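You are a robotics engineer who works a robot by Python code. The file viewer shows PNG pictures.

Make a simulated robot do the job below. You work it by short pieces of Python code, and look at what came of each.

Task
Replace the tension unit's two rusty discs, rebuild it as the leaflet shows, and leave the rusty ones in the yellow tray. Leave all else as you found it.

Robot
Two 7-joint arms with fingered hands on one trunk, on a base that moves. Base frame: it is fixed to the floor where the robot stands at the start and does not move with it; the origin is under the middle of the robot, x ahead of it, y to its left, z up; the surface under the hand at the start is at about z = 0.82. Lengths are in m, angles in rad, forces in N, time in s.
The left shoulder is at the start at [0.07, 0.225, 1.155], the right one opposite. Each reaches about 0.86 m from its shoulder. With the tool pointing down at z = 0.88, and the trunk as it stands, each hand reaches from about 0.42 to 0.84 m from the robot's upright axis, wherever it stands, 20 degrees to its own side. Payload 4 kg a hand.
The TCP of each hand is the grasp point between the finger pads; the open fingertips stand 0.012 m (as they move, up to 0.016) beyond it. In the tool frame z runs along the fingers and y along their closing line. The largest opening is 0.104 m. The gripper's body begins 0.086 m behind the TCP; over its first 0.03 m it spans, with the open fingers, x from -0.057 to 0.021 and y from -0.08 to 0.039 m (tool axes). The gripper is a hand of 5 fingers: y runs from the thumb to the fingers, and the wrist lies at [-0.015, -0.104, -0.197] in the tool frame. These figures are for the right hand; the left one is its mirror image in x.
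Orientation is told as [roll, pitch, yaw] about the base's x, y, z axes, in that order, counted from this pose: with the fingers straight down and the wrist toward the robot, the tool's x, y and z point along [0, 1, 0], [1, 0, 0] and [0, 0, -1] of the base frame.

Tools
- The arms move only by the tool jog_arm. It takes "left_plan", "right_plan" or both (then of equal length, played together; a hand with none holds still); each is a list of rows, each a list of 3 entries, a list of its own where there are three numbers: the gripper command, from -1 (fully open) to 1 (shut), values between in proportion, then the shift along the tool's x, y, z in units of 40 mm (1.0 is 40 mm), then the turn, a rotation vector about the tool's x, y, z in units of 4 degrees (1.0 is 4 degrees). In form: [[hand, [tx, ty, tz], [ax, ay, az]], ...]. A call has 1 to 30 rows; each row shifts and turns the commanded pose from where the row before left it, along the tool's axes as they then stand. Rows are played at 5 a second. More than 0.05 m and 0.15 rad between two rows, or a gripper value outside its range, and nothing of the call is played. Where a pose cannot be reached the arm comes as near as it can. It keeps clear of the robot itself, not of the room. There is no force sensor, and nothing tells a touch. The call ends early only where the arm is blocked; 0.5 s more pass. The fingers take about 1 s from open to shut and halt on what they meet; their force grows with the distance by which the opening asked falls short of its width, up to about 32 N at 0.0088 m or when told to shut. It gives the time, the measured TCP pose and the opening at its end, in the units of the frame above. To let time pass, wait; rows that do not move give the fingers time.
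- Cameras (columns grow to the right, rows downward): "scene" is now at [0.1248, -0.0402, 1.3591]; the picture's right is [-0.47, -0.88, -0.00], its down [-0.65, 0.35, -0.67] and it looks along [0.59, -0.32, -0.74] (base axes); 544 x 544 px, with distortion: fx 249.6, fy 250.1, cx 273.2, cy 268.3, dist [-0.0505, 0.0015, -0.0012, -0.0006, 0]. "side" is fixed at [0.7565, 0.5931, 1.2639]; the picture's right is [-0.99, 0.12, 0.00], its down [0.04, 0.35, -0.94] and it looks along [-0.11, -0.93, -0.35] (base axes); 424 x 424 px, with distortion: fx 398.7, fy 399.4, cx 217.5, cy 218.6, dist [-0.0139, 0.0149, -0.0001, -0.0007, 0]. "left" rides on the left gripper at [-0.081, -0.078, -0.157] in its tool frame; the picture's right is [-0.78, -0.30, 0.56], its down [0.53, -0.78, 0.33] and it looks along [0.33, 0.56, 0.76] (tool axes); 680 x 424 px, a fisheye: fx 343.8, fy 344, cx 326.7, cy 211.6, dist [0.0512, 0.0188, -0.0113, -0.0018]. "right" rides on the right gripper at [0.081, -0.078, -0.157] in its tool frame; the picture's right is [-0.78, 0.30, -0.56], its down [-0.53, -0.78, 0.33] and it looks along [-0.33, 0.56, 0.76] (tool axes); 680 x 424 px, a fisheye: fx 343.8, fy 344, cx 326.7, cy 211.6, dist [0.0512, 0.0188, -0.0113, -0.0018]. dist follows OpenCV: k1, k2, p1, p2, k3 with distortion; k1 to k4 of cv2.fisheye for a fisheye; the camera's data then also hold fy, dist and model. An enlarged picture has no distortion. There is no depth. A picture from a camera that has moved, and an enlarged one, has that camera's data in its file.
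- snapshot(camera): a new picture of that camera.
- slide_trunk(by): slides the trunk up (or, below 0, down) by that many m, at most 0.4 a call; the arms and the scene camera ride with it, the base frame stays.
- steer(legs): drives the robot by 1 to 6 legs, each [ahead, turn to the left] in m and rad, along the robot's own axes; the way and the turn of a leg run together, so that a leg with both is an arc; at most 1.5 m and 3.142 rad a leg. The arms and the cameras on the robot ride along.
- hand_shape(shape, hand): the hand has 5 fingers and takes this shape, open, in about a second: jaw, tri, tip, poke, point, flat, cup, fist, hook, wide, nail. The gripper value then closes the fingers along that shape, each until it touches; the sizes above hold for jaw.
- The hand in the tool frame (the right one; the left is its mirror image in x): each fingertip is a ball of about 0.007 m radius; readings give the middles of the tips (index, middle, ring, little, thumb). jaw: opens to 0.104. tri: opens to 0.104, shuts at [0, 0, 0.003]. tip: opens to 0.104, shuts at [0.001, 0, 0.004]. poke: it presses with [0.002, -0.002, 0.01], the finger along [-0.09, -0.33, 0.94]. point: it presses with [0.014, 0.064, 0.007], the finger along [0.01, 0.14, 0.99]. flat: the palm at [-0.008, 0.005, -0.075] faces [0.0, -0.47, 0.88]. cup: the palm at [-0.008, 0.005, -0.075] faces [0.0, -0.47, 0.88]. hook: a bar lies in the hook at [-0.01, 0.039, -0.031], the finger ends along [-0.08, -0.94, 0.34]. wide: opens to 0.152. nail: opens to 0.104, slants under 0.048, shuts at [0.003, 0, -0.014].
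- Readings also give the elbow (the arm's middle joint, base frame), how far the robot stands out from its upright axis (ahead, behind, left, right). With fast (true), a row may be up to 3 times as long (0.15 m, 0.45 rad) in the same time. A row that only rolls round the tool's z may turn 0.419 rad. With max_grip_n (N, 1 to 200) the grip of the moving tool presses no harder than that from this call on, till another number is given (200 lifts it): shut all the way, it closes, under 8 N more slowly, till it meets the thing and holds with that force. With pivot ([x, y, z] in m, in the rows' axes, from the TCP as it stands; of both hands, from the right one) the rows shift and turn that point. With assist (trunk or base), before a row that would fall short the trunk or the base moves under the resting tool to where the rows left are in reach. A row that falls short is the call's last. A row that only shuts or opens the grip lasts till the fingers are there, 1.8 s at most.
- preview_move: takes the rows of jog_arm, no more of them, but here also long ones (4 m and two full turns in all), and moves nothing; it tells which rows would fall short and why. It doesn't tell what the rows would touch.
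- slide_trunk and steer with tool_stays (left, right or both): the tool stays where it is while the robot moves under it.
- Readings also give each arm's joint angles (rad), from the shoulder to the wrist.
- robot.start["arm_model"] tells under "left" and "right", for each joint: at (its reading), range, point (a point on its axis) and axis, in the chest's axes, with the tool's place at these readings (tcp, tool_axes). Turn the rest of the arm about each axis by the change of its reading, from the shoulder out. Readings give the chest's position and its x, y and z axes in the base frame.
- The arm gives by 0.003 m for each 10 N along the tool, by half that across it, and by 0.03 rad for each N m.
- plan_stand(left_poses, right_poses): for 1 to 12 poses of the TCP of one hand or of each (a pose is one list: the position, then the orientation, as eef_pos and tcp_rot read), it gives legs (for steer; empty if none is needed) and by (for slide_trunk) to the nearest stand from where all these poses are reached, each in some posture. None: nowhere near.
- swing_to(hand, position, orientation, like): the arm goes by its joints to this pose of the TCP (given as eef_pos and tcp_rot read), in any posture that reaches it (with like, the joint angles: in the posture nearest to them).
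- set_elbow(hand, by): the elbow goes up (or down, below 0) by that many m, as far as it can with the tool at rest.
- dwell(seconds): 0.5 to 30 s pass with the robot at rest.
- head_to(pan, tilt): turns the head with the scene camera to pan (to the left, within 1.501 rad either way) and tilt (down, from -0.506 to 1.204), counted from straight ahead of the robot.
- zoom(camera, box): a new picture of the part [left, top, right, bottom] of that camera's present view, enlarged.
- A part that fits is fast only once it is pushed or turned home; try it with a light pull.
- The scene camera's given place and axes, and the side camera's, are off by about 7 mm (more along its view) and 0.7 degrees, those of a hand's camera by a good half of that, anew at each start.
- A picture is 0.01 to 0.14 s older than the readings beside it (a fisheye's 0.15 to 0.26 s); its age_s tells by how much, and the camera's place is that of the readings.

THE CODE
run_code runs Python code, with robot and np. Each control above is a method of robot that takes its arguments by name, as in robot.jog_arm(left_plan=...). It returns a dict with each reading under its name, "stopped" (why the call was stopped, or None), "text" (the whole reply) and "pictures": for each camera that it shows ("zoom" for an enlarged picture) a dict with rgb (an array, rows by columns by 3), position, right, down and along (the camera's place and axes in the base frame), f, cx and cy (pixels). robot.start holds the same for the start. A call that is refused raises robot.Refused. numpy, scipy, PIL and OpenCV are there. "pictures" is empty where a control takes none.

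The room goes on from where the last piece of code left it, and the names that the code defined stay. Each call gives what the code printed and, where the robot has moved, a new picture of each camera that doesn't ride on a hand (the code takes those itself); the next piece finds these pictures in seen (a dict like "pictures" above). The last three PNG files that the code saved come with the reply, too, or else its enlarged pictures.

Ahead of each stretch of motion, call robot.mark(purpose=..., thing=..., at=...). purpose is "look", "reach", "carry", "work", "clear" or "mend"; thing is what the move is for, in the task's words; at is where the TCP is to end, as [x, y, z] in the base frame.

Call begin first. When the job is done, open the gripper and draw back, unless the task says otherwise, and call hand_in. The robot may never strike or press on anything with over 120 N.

Request:
begin()

```text
The code runs in /workdir/runs/start0.
time: 0.0
left_eef_pos: [0.6079, 0.0469, 1.055]
left_tcp_rot: [0.0, 0.002, -0.001]
left_opening: 0.1037
left_shape: jaw
left_fingertips: [[-0.0058, 0.0573, 0.0027], [0.011, 0.0589, 0.0042], [0.028, 0.0603, 0.0002], [0.0427, 0.0571, -0.018], [0.0001, -0.0589, 0.0022]]
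left_joint angles: [1.162, 0.112, -0.656, 1.604, 0.417, -1.941, 0.714]
left_elbow: [0.3808, 0.2519, 1.0399]
right_eef_pos: [0.4777, -0.3795, 1.0121]
right_tcp_rot: [0.0, 0.0, 0.001]
right_opening: 0.1036
right_shape: jaw
right_fingertips: [[0.006, 0.0584, 0.003], [-0.0103, 0.0593, 0.0038], [-0.028, 0.0587, 0.001], [-0.0432, 0.0568, -0.0193], [0.0, -0.0594, 0.002]]
right_joint angles: [-0.094, 1.983, 0.023, 2.107, 1.454, -0.771, 0.75]
right_elbow: [0.0997, -0.5269, 1.2851]
trunk travel left (down, up): [-0.65, 0.29]
robot x, y, heading: [-0.0024, -0.0031, -0.003]
stands out: [0.685, 0.27, 0.318, 0.606]
chest position: [0.0012, 0.0006, 1.1554]
chest axes: [[1.0, 0.0, -0.0002], [0.0, 1.0, 0.0002], [0.0002, -0.0002, 1.0]]
head pan, tilt: [-0.492, 0.833]
at 0 s; pictures: scene, side
```

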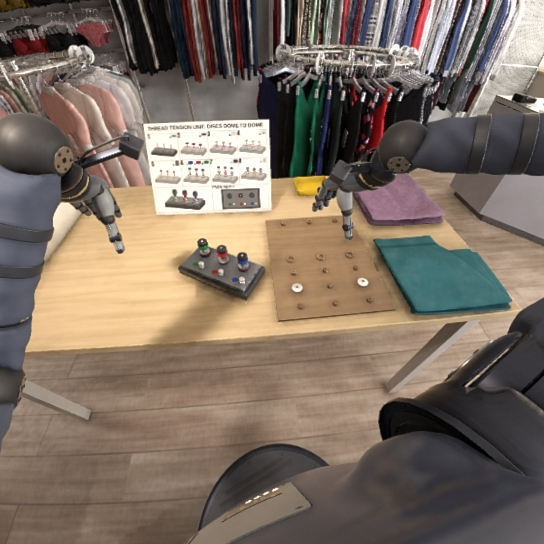

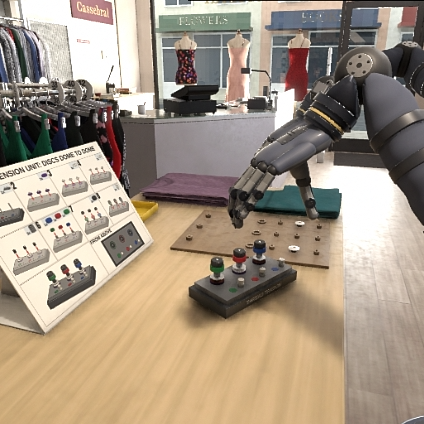

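```python
from PIL import Image
import cv2
print(robot.start.keys())
def sv(p,name):
    Image.fromarray(p['rgb']).save(name)
z=robot.zoom(camera='scene',box=[140,110,280,220]); sv(z['pictures']['zoom'],'a.png'); print(z['text']); print(z['pictures']['zoom'].keys())
z=robot.zoom(camera='scene',box=[172,220,272,310]); sv(z['pictures']['zoom'],'b.png')
z=robot.zoom(camera='side',box=[180,225,305,325]); sv(z['pictures']['zoom'],'c.png')
```

```text
dict_keys(['stopped', 'text', 'time', 'left_eef_pos', 'left_tcp_rot', 'left_opening', 'left_shape', 'left_fingertips', 'left_joint angles', 'left_elbow', 'right_eef_pos', 'right_tcp_rot', 'right_opening', 'right_shape', 'right_fingertips', 'right_joint angles', 'right_elbow', 'trunk travel left (down, up)', 'robot x, y, heading', 'stands out', 'chest position', 'chest axes', 'head pan, tilt', 'pictures', 'arm_model'])
3.76 times; it has an f, cx and cy of its own
dict_keys(['position', 'right', 'down', 'along', 'f', 'cx', 'cy', 'age_s', 'rgb'])
at 0 s; pictures: a.png, b.png, c.png
```

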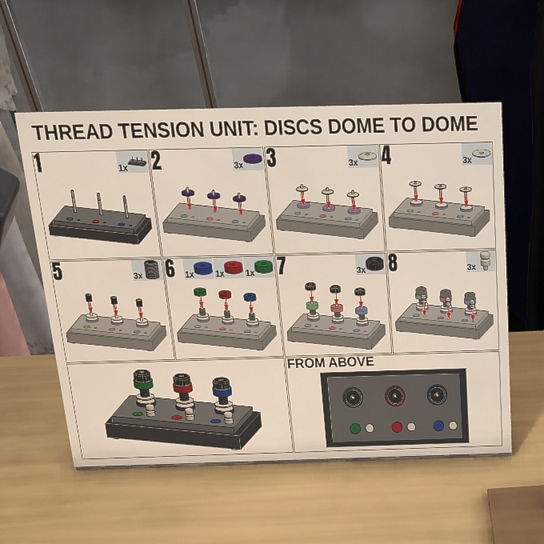

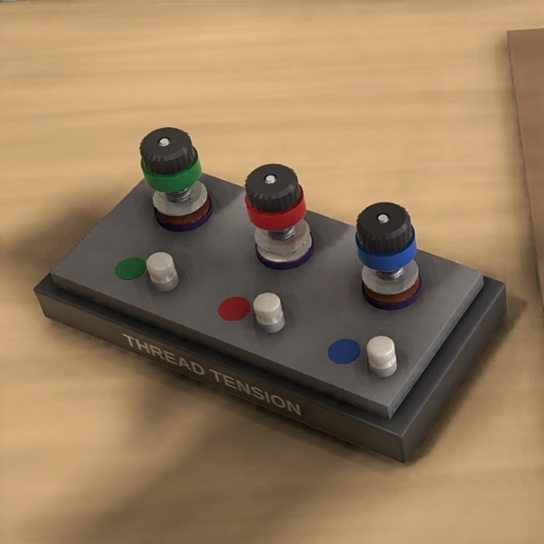

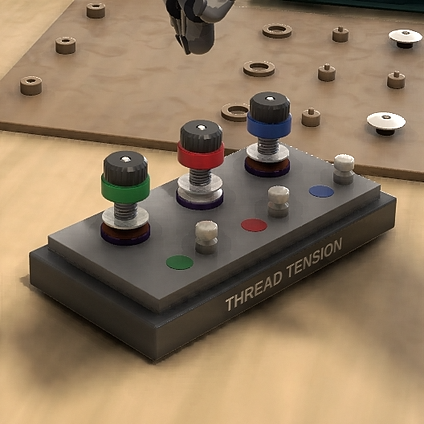

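```python
def big(p,name,s=2):
    im=Image.fromarray(p['rgb']); im=im.resize((im.width*s,im.height*s),Image.LANCZOS); im.save(name)
z=robot.zoom(camera='scene',box=[142,128,212,172]); big(z['pictures']['zoom'],'a.png'); print(z['text'])
z=robot.zoom(camera='scene',box=[205,125,275,172]); big(z['pictures']['zoom'],'b.png')
z=robot.zoom(camera='scene',box=[148,152,276,215]); big(z['pictures']['zoom'],'c.png')
```

```text
7.43 times; it has an f, cx and cy of its own
at 0 s; pictures: a.png, b.png, c.png
```

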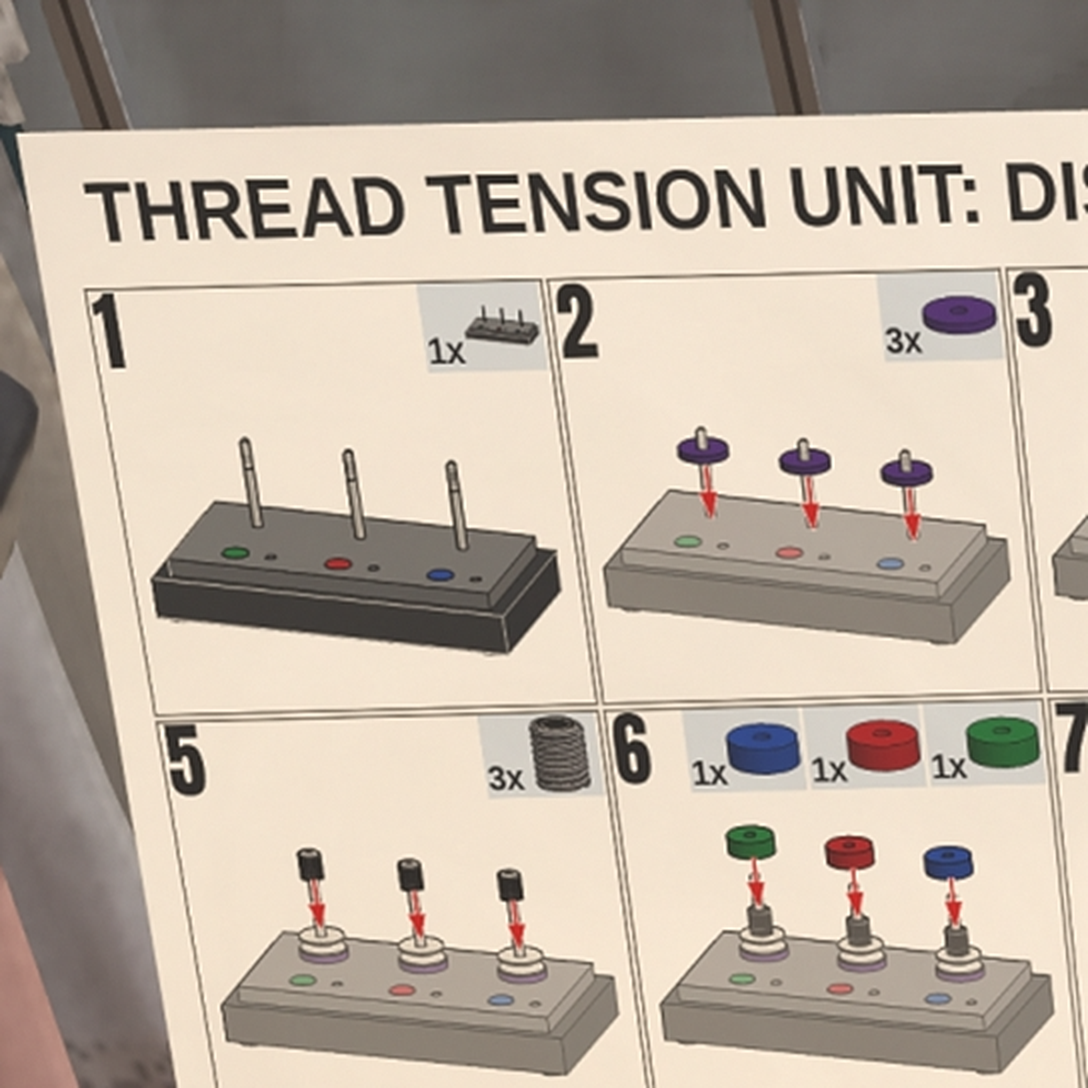

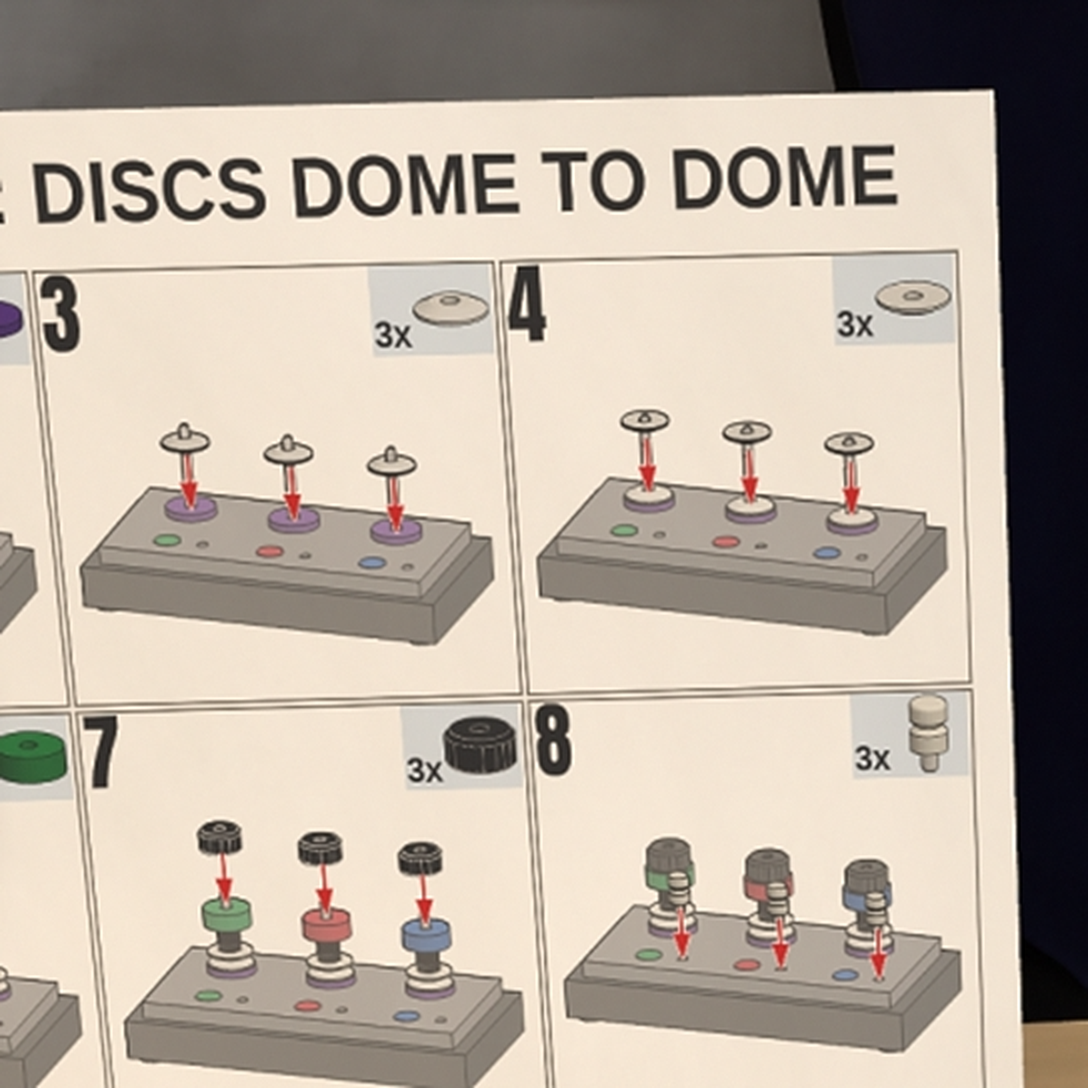

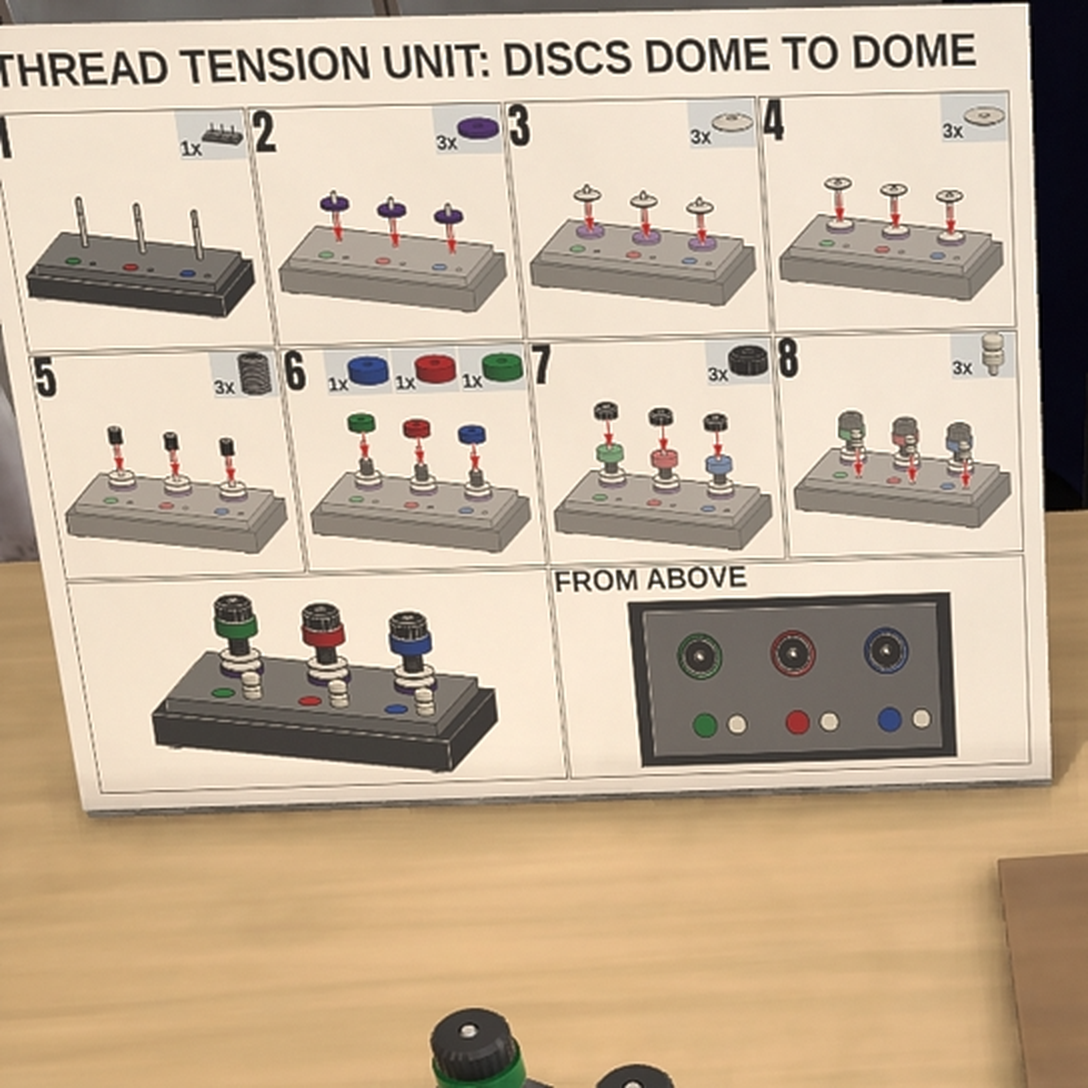

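```python
z=robot.zoom(camera='scene',box=[260,205,400,330]); big(z['pictures']['zoom'],'a.png'); print(z['text'])
z=robot.zoom(camera='side',box=[165,185,335,280]); big(z['pictures']['zoom'],'b.png')
z=robot.zoom(camera='side',box=[203,230,273,300]); big(z['pictures']['zoom'],'c.png')
```

```text
3.82 times; it has an f, cx and cy of its own
at 0 s; pictures: a.png, b.png, c.png
```

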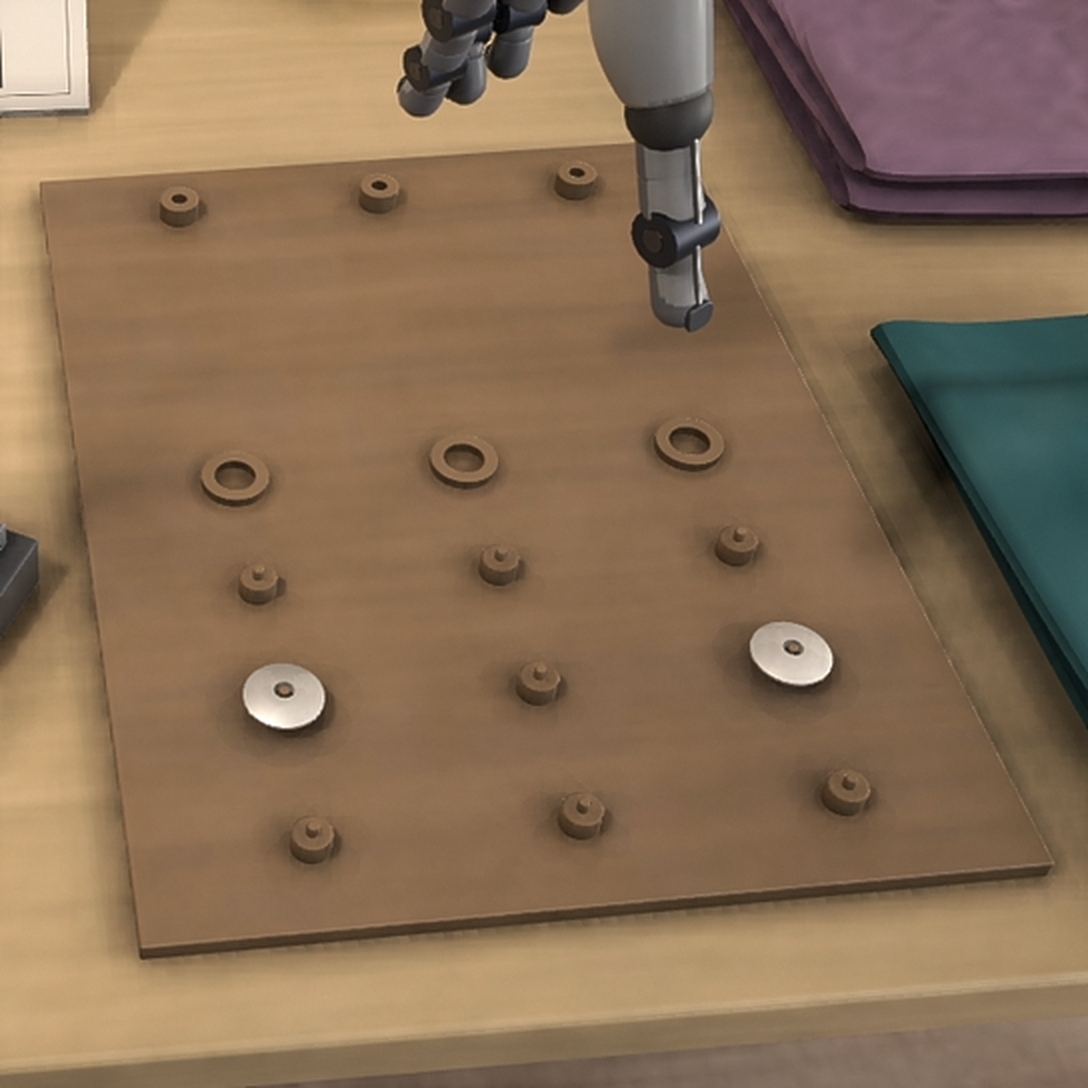

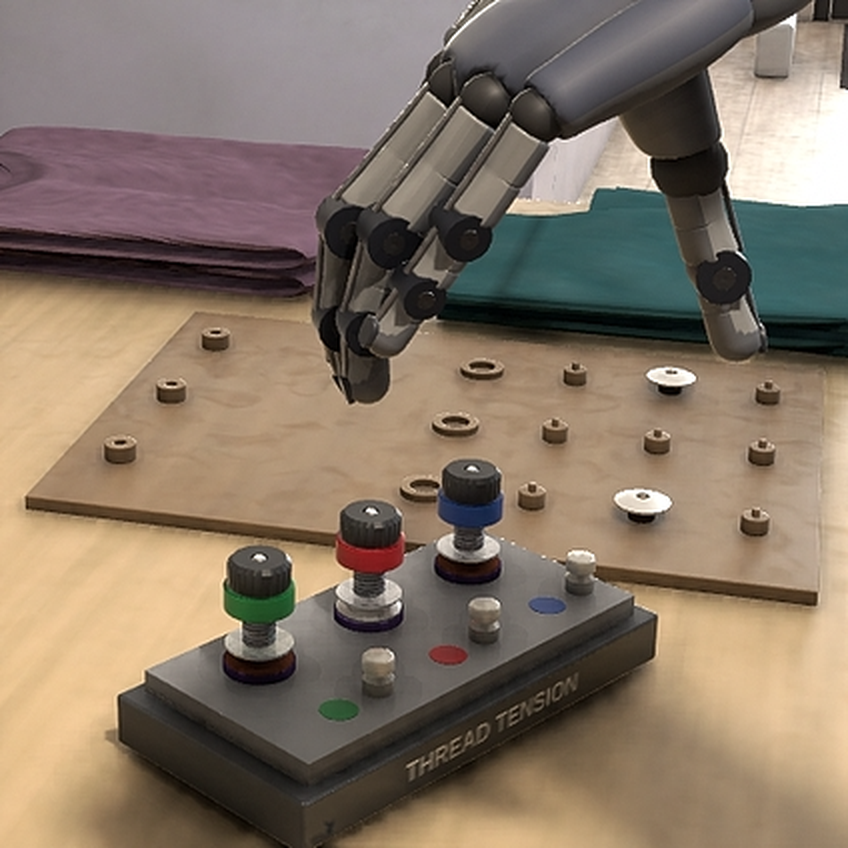

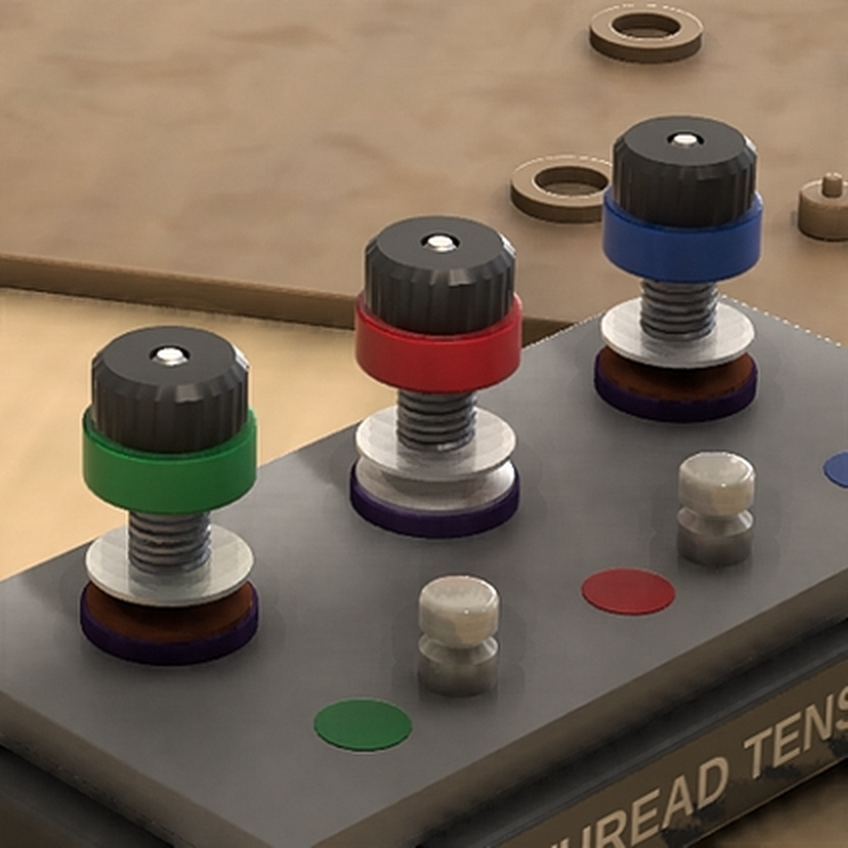

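```python
L=robot.snapshot(camera='left'); R=robot.snapshot(camera='right')
print(L['text']); print(R['text'])
pl=L['pictures']['left']; pr=R['pictures']['right']
big(pl,'a.png'); big(pr,'b.png')
print({k:v for k,v in pr.items() if k!='rgb'})
print({k:v for k,v in robot.start['pictures']['scene'].items() if k!='rgb'})
print(robot.start['arm_model'])
```

```text
taken
taken
{'position': array([ 0.3987, -0.2986,  1.1674]), 'right': array([ 0.2976, -0.7752,  0.5572]), 'down': array([-0.7762, -0.5363, -0.3316]), 'along': array([ 0.5559, -0.3338, -0.7613]), 'f': 343.8, 'cx': 326.7, 'cy': 211.6, 'fy': 344.0, 'dist': array([ 0.0512,  0.0188, -0.0113, -0.0018]), 'model': 'fisheye', 'age_s': 0.203}
{'position': array([ 0.1248, -0.0402,  1.3591]), 'right': array([-4.718e-01, -8.817e-01, -1.000e-04]), 'down': array([-0.6522,  0.349 , -0.6729]), 'along': array([ 0.5933, -0.3174, -0.7397]), 'f': 249.6, 'cx': 273.2, 'cy': 268.3, 'fy': 250.1, 'dist': array([-0.0505,  0.0015, -0.0012, -0.0006,  0.    ]), 'model': 'radial', 'age_s': 0.026}
{'left': {'at': [1.16274, 0.11083, -0.65589, 1.60378, 0.41731, -1.9415, 0.71297], 'range': [[-1.15192, 2.96706], [-0.40143, 2.56563], [-2.56563, 2.56563], [0.03491, 2.51327], [-2.86234, 2.86234], [-2.00713, 2.00713], [-3.00197, 3.00197]], 'point': [[0.0698, 0.1552, 0.0001], [0.0698, 0.2252, 0.0], [0.1601, 0.2361, -0.039], [0.3784, 0.2496, -0.116], [0.4312, 0.1909, -0.0527], [0.5042, 0.0625, 0.0977], [0.5372, 0.0625, 0.0538]], 'axis': [[0.0, -1.0, 0.0002], [0.3966, 0.0001, 0.918], [-0.9123, -0.1106, 0.3942], [-0.1614, -0.7878, -0.5945], [-0.346, 0.6093, -0.7135], [-0.5221, -0.7569, -0.3932], [-0.6013, -0.0003, 0.799]], 'slides': [False, False, False, False, False, False, False], 'tcp': [0.6085, 0.0475, -0.0996], 'tool_axes': [[-0.0007, 1.0, -0.0002], [1.0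, 0.0007, -0.0007], [-0.0007, -0.0002, -1.0]]}, 'right': {'at': [-0.09355, 1.982, 0.02321, 2.10661, 1.45299, -0.77196, 0.75084], 'range': [[-1.15192, 2.96706], [-0.40143, 2.56563], [-2.56563, 2.56563], [0.03491, 2.51327], [-2.86234, 2.86234], [-2.00713, 2.00713], [-3.00197, 3.00197]], 'point': [[0.0698, -0.1548, 0.0001], [0.0698, -0.2248, 0.0001], [0.0735, -0.3156, 0.0395], [0.1021, -0.5271, 0.13], [0.1961, -0.4956, 0.1099], [0.3728, -0.3952, 0.054], [0.4059, -0.3952, 0.01]], 'axis': [[0.0, -1.0, 0.0002], [-0.9956, 0.0, 0.0933], [0.0373, -0.9166, 0.3981], [0.0623, 0.3997, 0.9145], [0.8386, 0.4759, -0.2652], [0.5448, -0.731, 0.4108], [0.6021, 0.0, -0.7984]], 'slides': [False, False, False, False, False, False, False], 'tcp': [0.4773, -0.3802, -0.1433], 'tool_axes': [[-0.0001, 1.0, -0.0001], [1.0, 0.0001, 0.0003], [0.0003, -0.0001, -1.0]]}}
at 0 s; pictures: a.png, b.png
```

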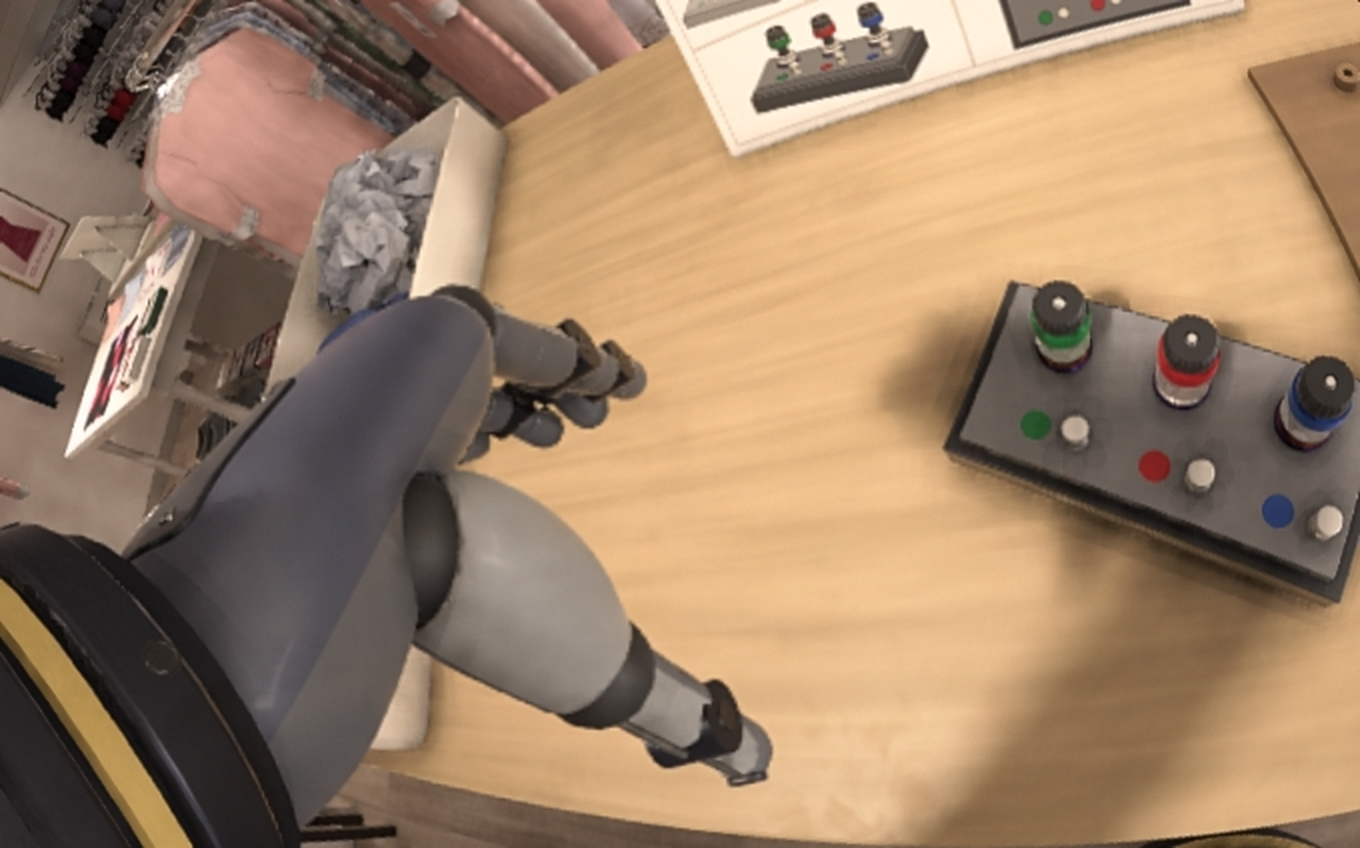

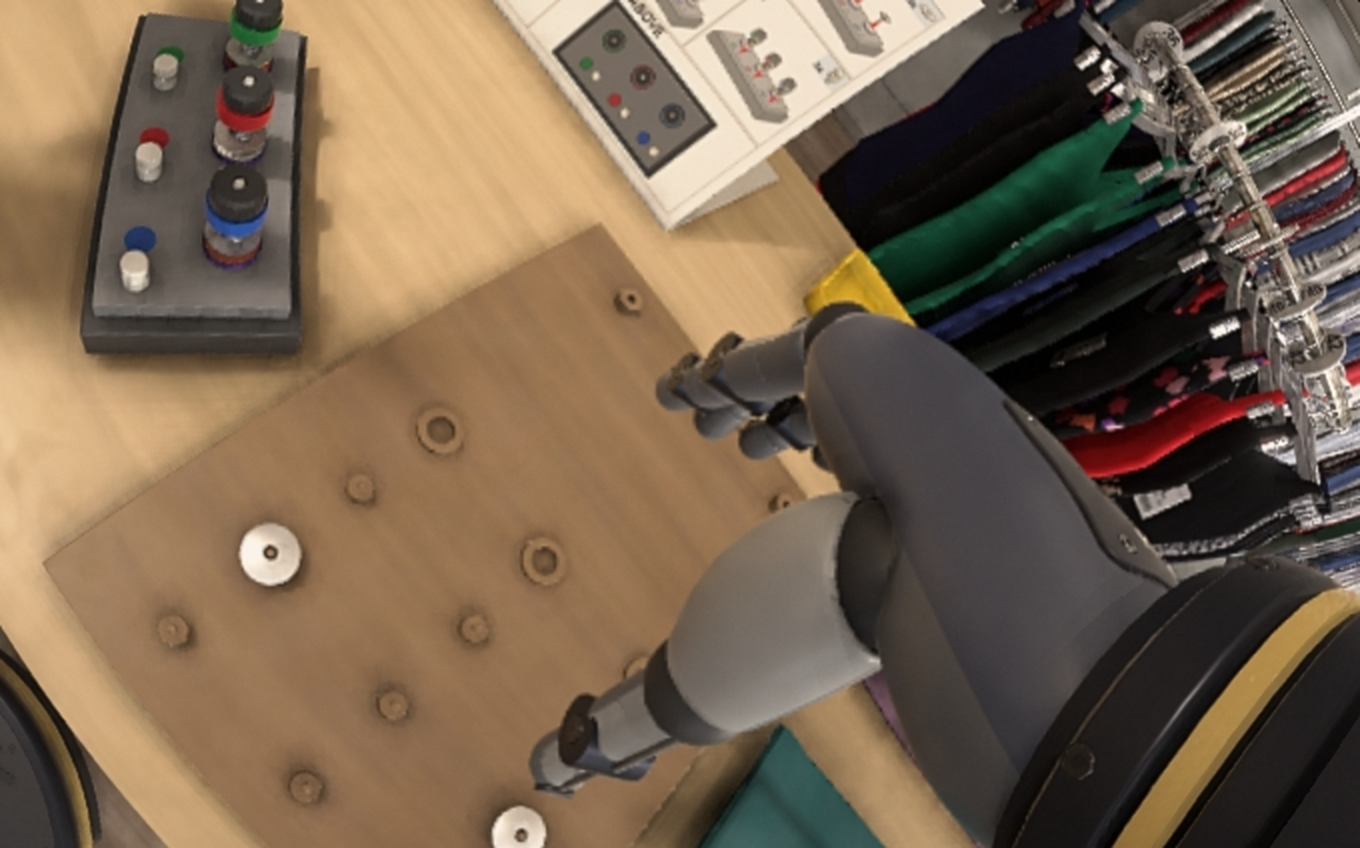

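```python
import pickle
Z={}
def zm(cam,box,key=None,save=None,s=2):
    z=robot.zoom(camera=cam,box=[int(round(b)) for b in box]); p=z['pictures']['zoom']; p['cam']=cam
    if key: Z[key]=p
    if save: big(p,save,s)
    return p
def info(p): return {k:(np.round(v,4).tolist() if isinstance(v,np.ndarray) else v) for k,v in p.items() if k!='rgb'}, p['rgb'].shape
p=zm('left',[490,125,680,315],'L_unit','a.png'); print(info(p))
p=zm('right',[20,0,200,180],'R_unit','b.png'); print(info(p))
p=zm('scene',[172,220,272,310],'S_unit','c.png'); print(info(p))
p=zm('side',[180,215,305,330],'D_unit'); print(info(p))
```

```text
({'position': [0.5322, -0.0351, 1.2146], 'right': [-0.2948, -0.7768, -0.5565], 'down': [-0.7775, 0.5336, -0.333], 'along': [0.5556, 0.3344, -0.7613], 'f': 661.7, 'cx': -335.7, 'cy': 314.1, 'age_s': 0.182, 'cam': 'left'}, (680, 680, 3))
({'position': [0.3987, -0.2986, 1.1674], 'right': [0.2976, -0.7752, 0.5572], 'down': [-0.7762, -0.5363, -0.3316], 'along': [0.5559, -0.3338, -0.7613], 'f': 704.3, 'cx': 950.4, 'cy': 701.2, 'age_s': 0.203, 'cam': 'right'}, (680, 680, 3))
({'position': [0.1248, -0.0402, 1.3591], 'right': [-0.4718, -0.8817, -0.0001], 'down': [-0.6522, 0.349, -0.6729], 'along': [0.5933, -0.3174, -0.7397], 'f': 1344.3, 'cx': 550.2, 'cy': 289.6, 'age_s': 0.026, 'cam': 'scene'}, (544, 544, 3))
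({'position': [0.7565, 0.5931, 1.2639], 'right': [-0.9933, 0.1158, 0.0], 'down': [0.0407, 0.3494, -0.9361], 'along': [-0.1084, -0.9298, -0.3518], 'f': 1350.1, 'cx': 127.0, 'cy': 29.4, 'age_s': 0.023, 'cam': 'side'}, (424, 424, 3))
at 0 s; pictures: a.png, b.png, c.png
```

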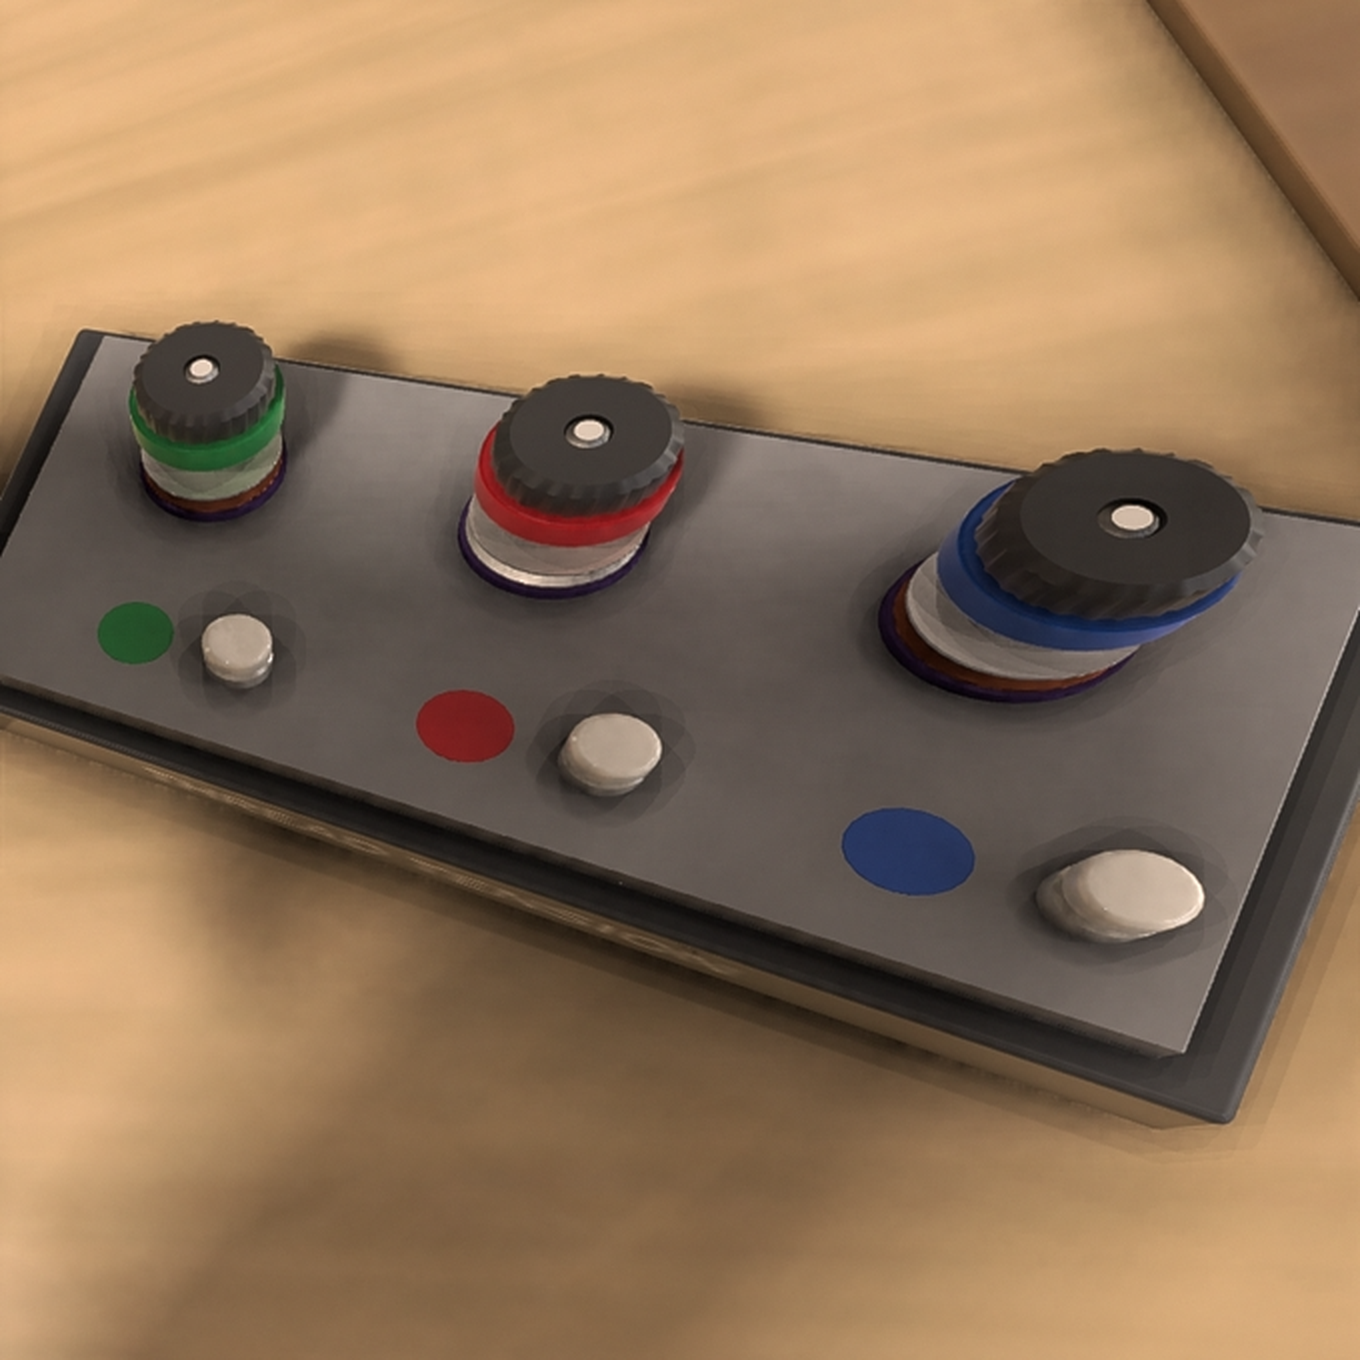

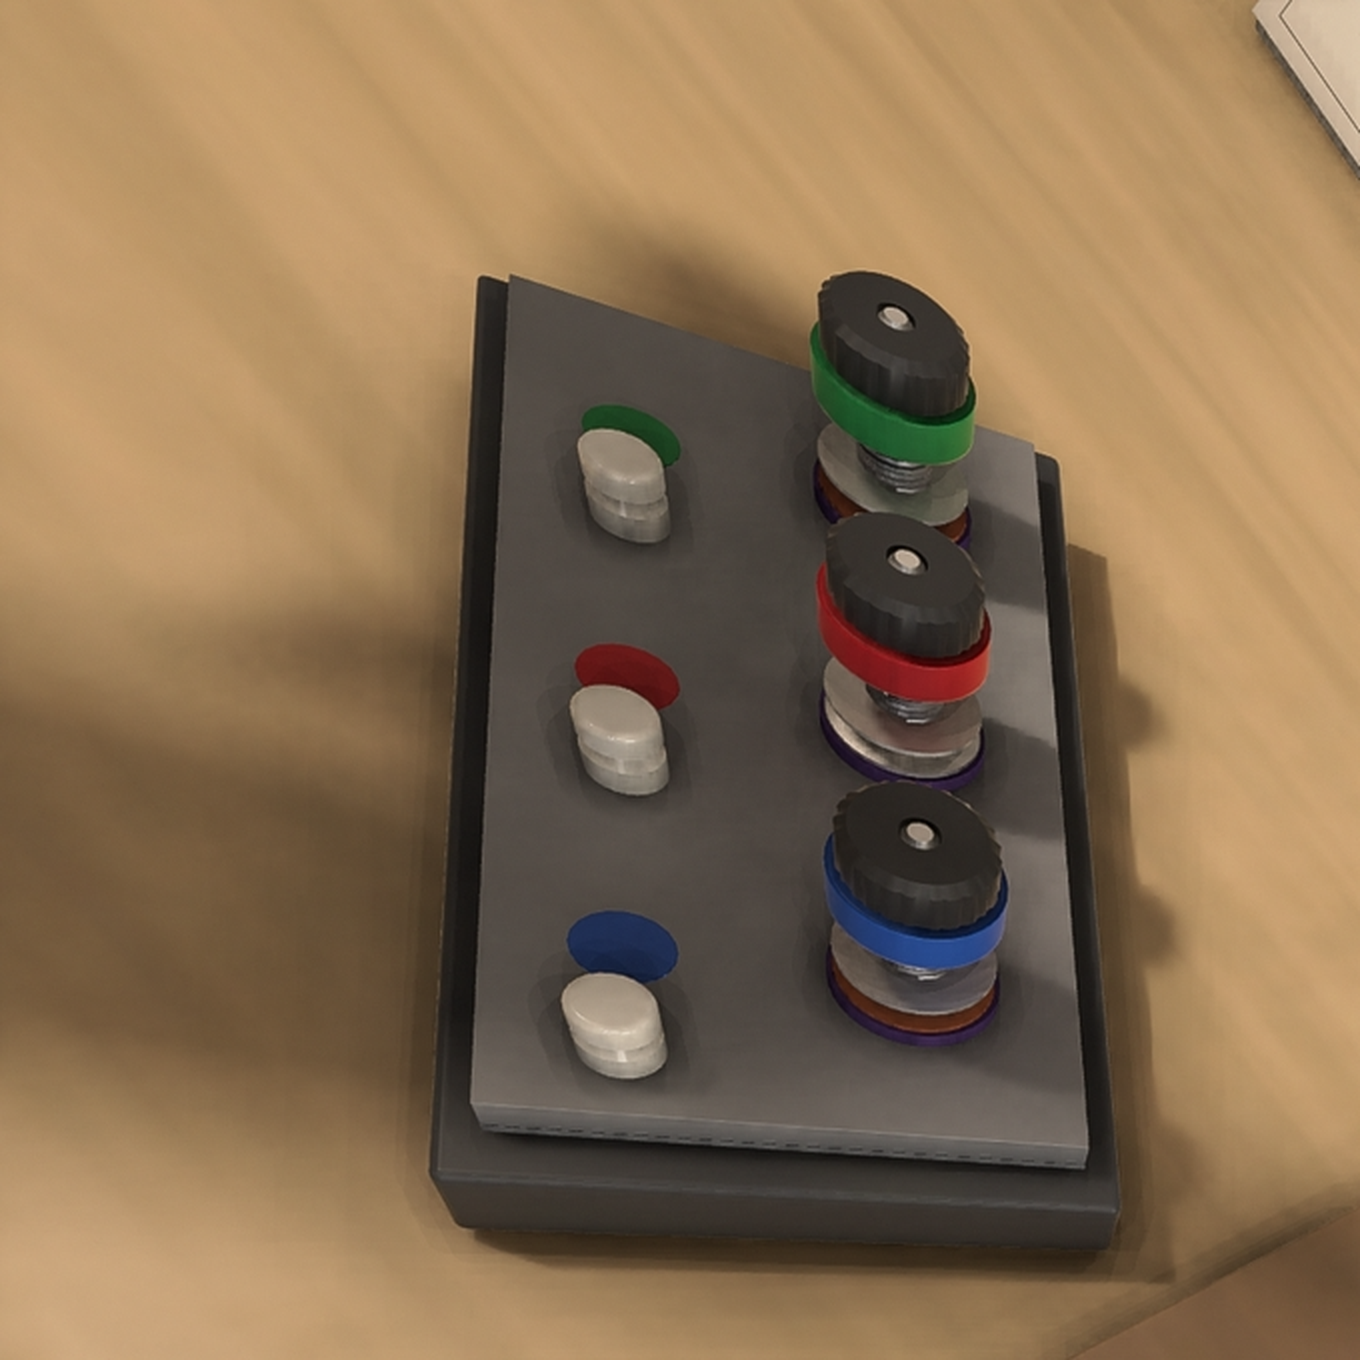

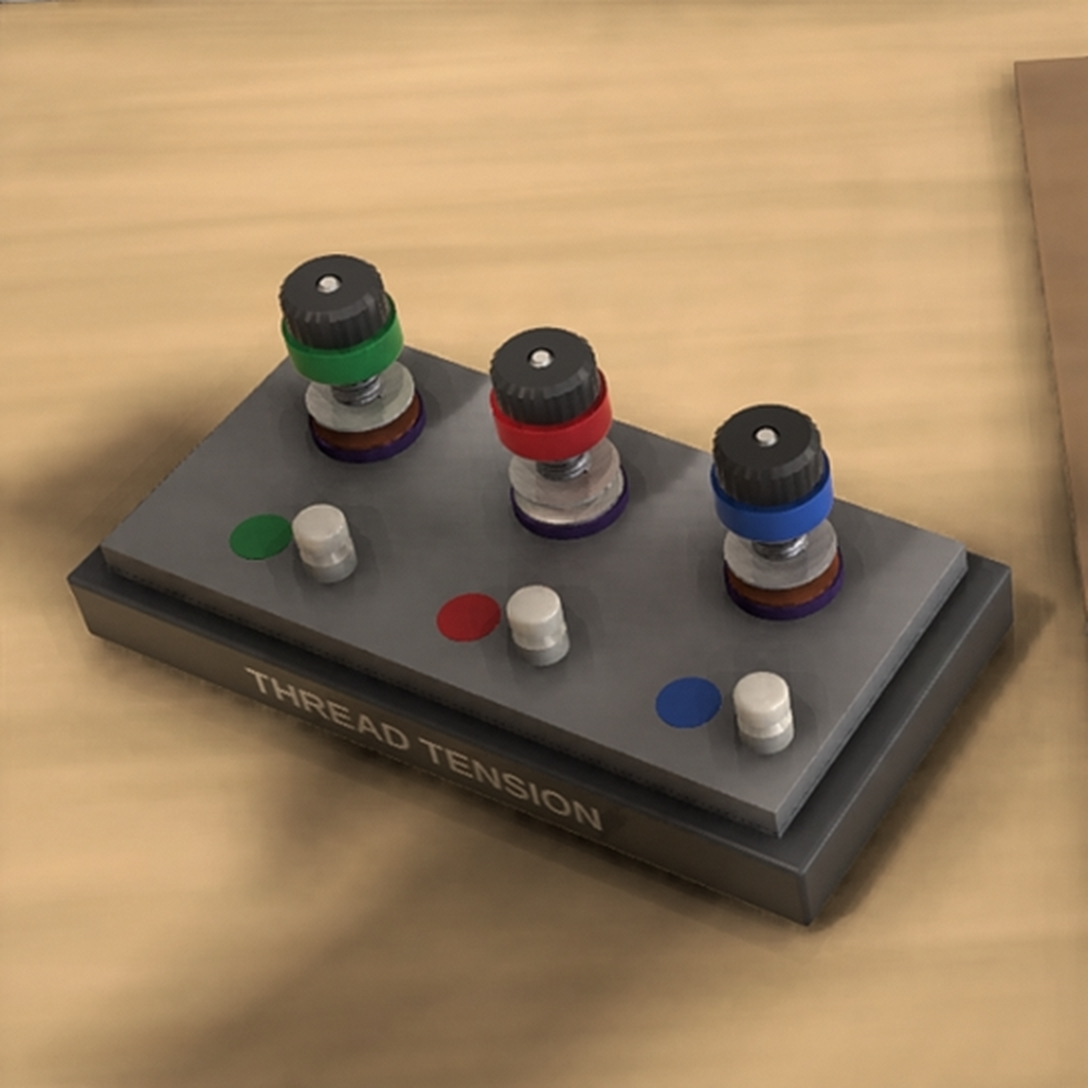

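```python
p=zm('scene',[260,205,400,330],'S_board'); 
p=zm('side',[165,185,335,280],'D_board')
p=zm('right',[15,100,345,424],'R_board','a.png'); print(info(p))
big(Z['D_unit'],'b.png',3)
p=zm('side',[255,195,335,275],'D_board2','c.png',3)
```

```text
({'position': [0.3987, -0.2986, 1.1674], 'right': [0.2976, -0.7752, 0.5572], 'down': [-0.7762, -0.5363, -0.3316], 'along': [0.5559, -0.3338, -0.7613], 'f': 468.8, 'cx': 651.8, 'cy': 221.1, 'age_s': 0.203, 'cam': 'right'}, (680, 680, 3))
at 0 s; pictures: a.png, b.png, c.png
```

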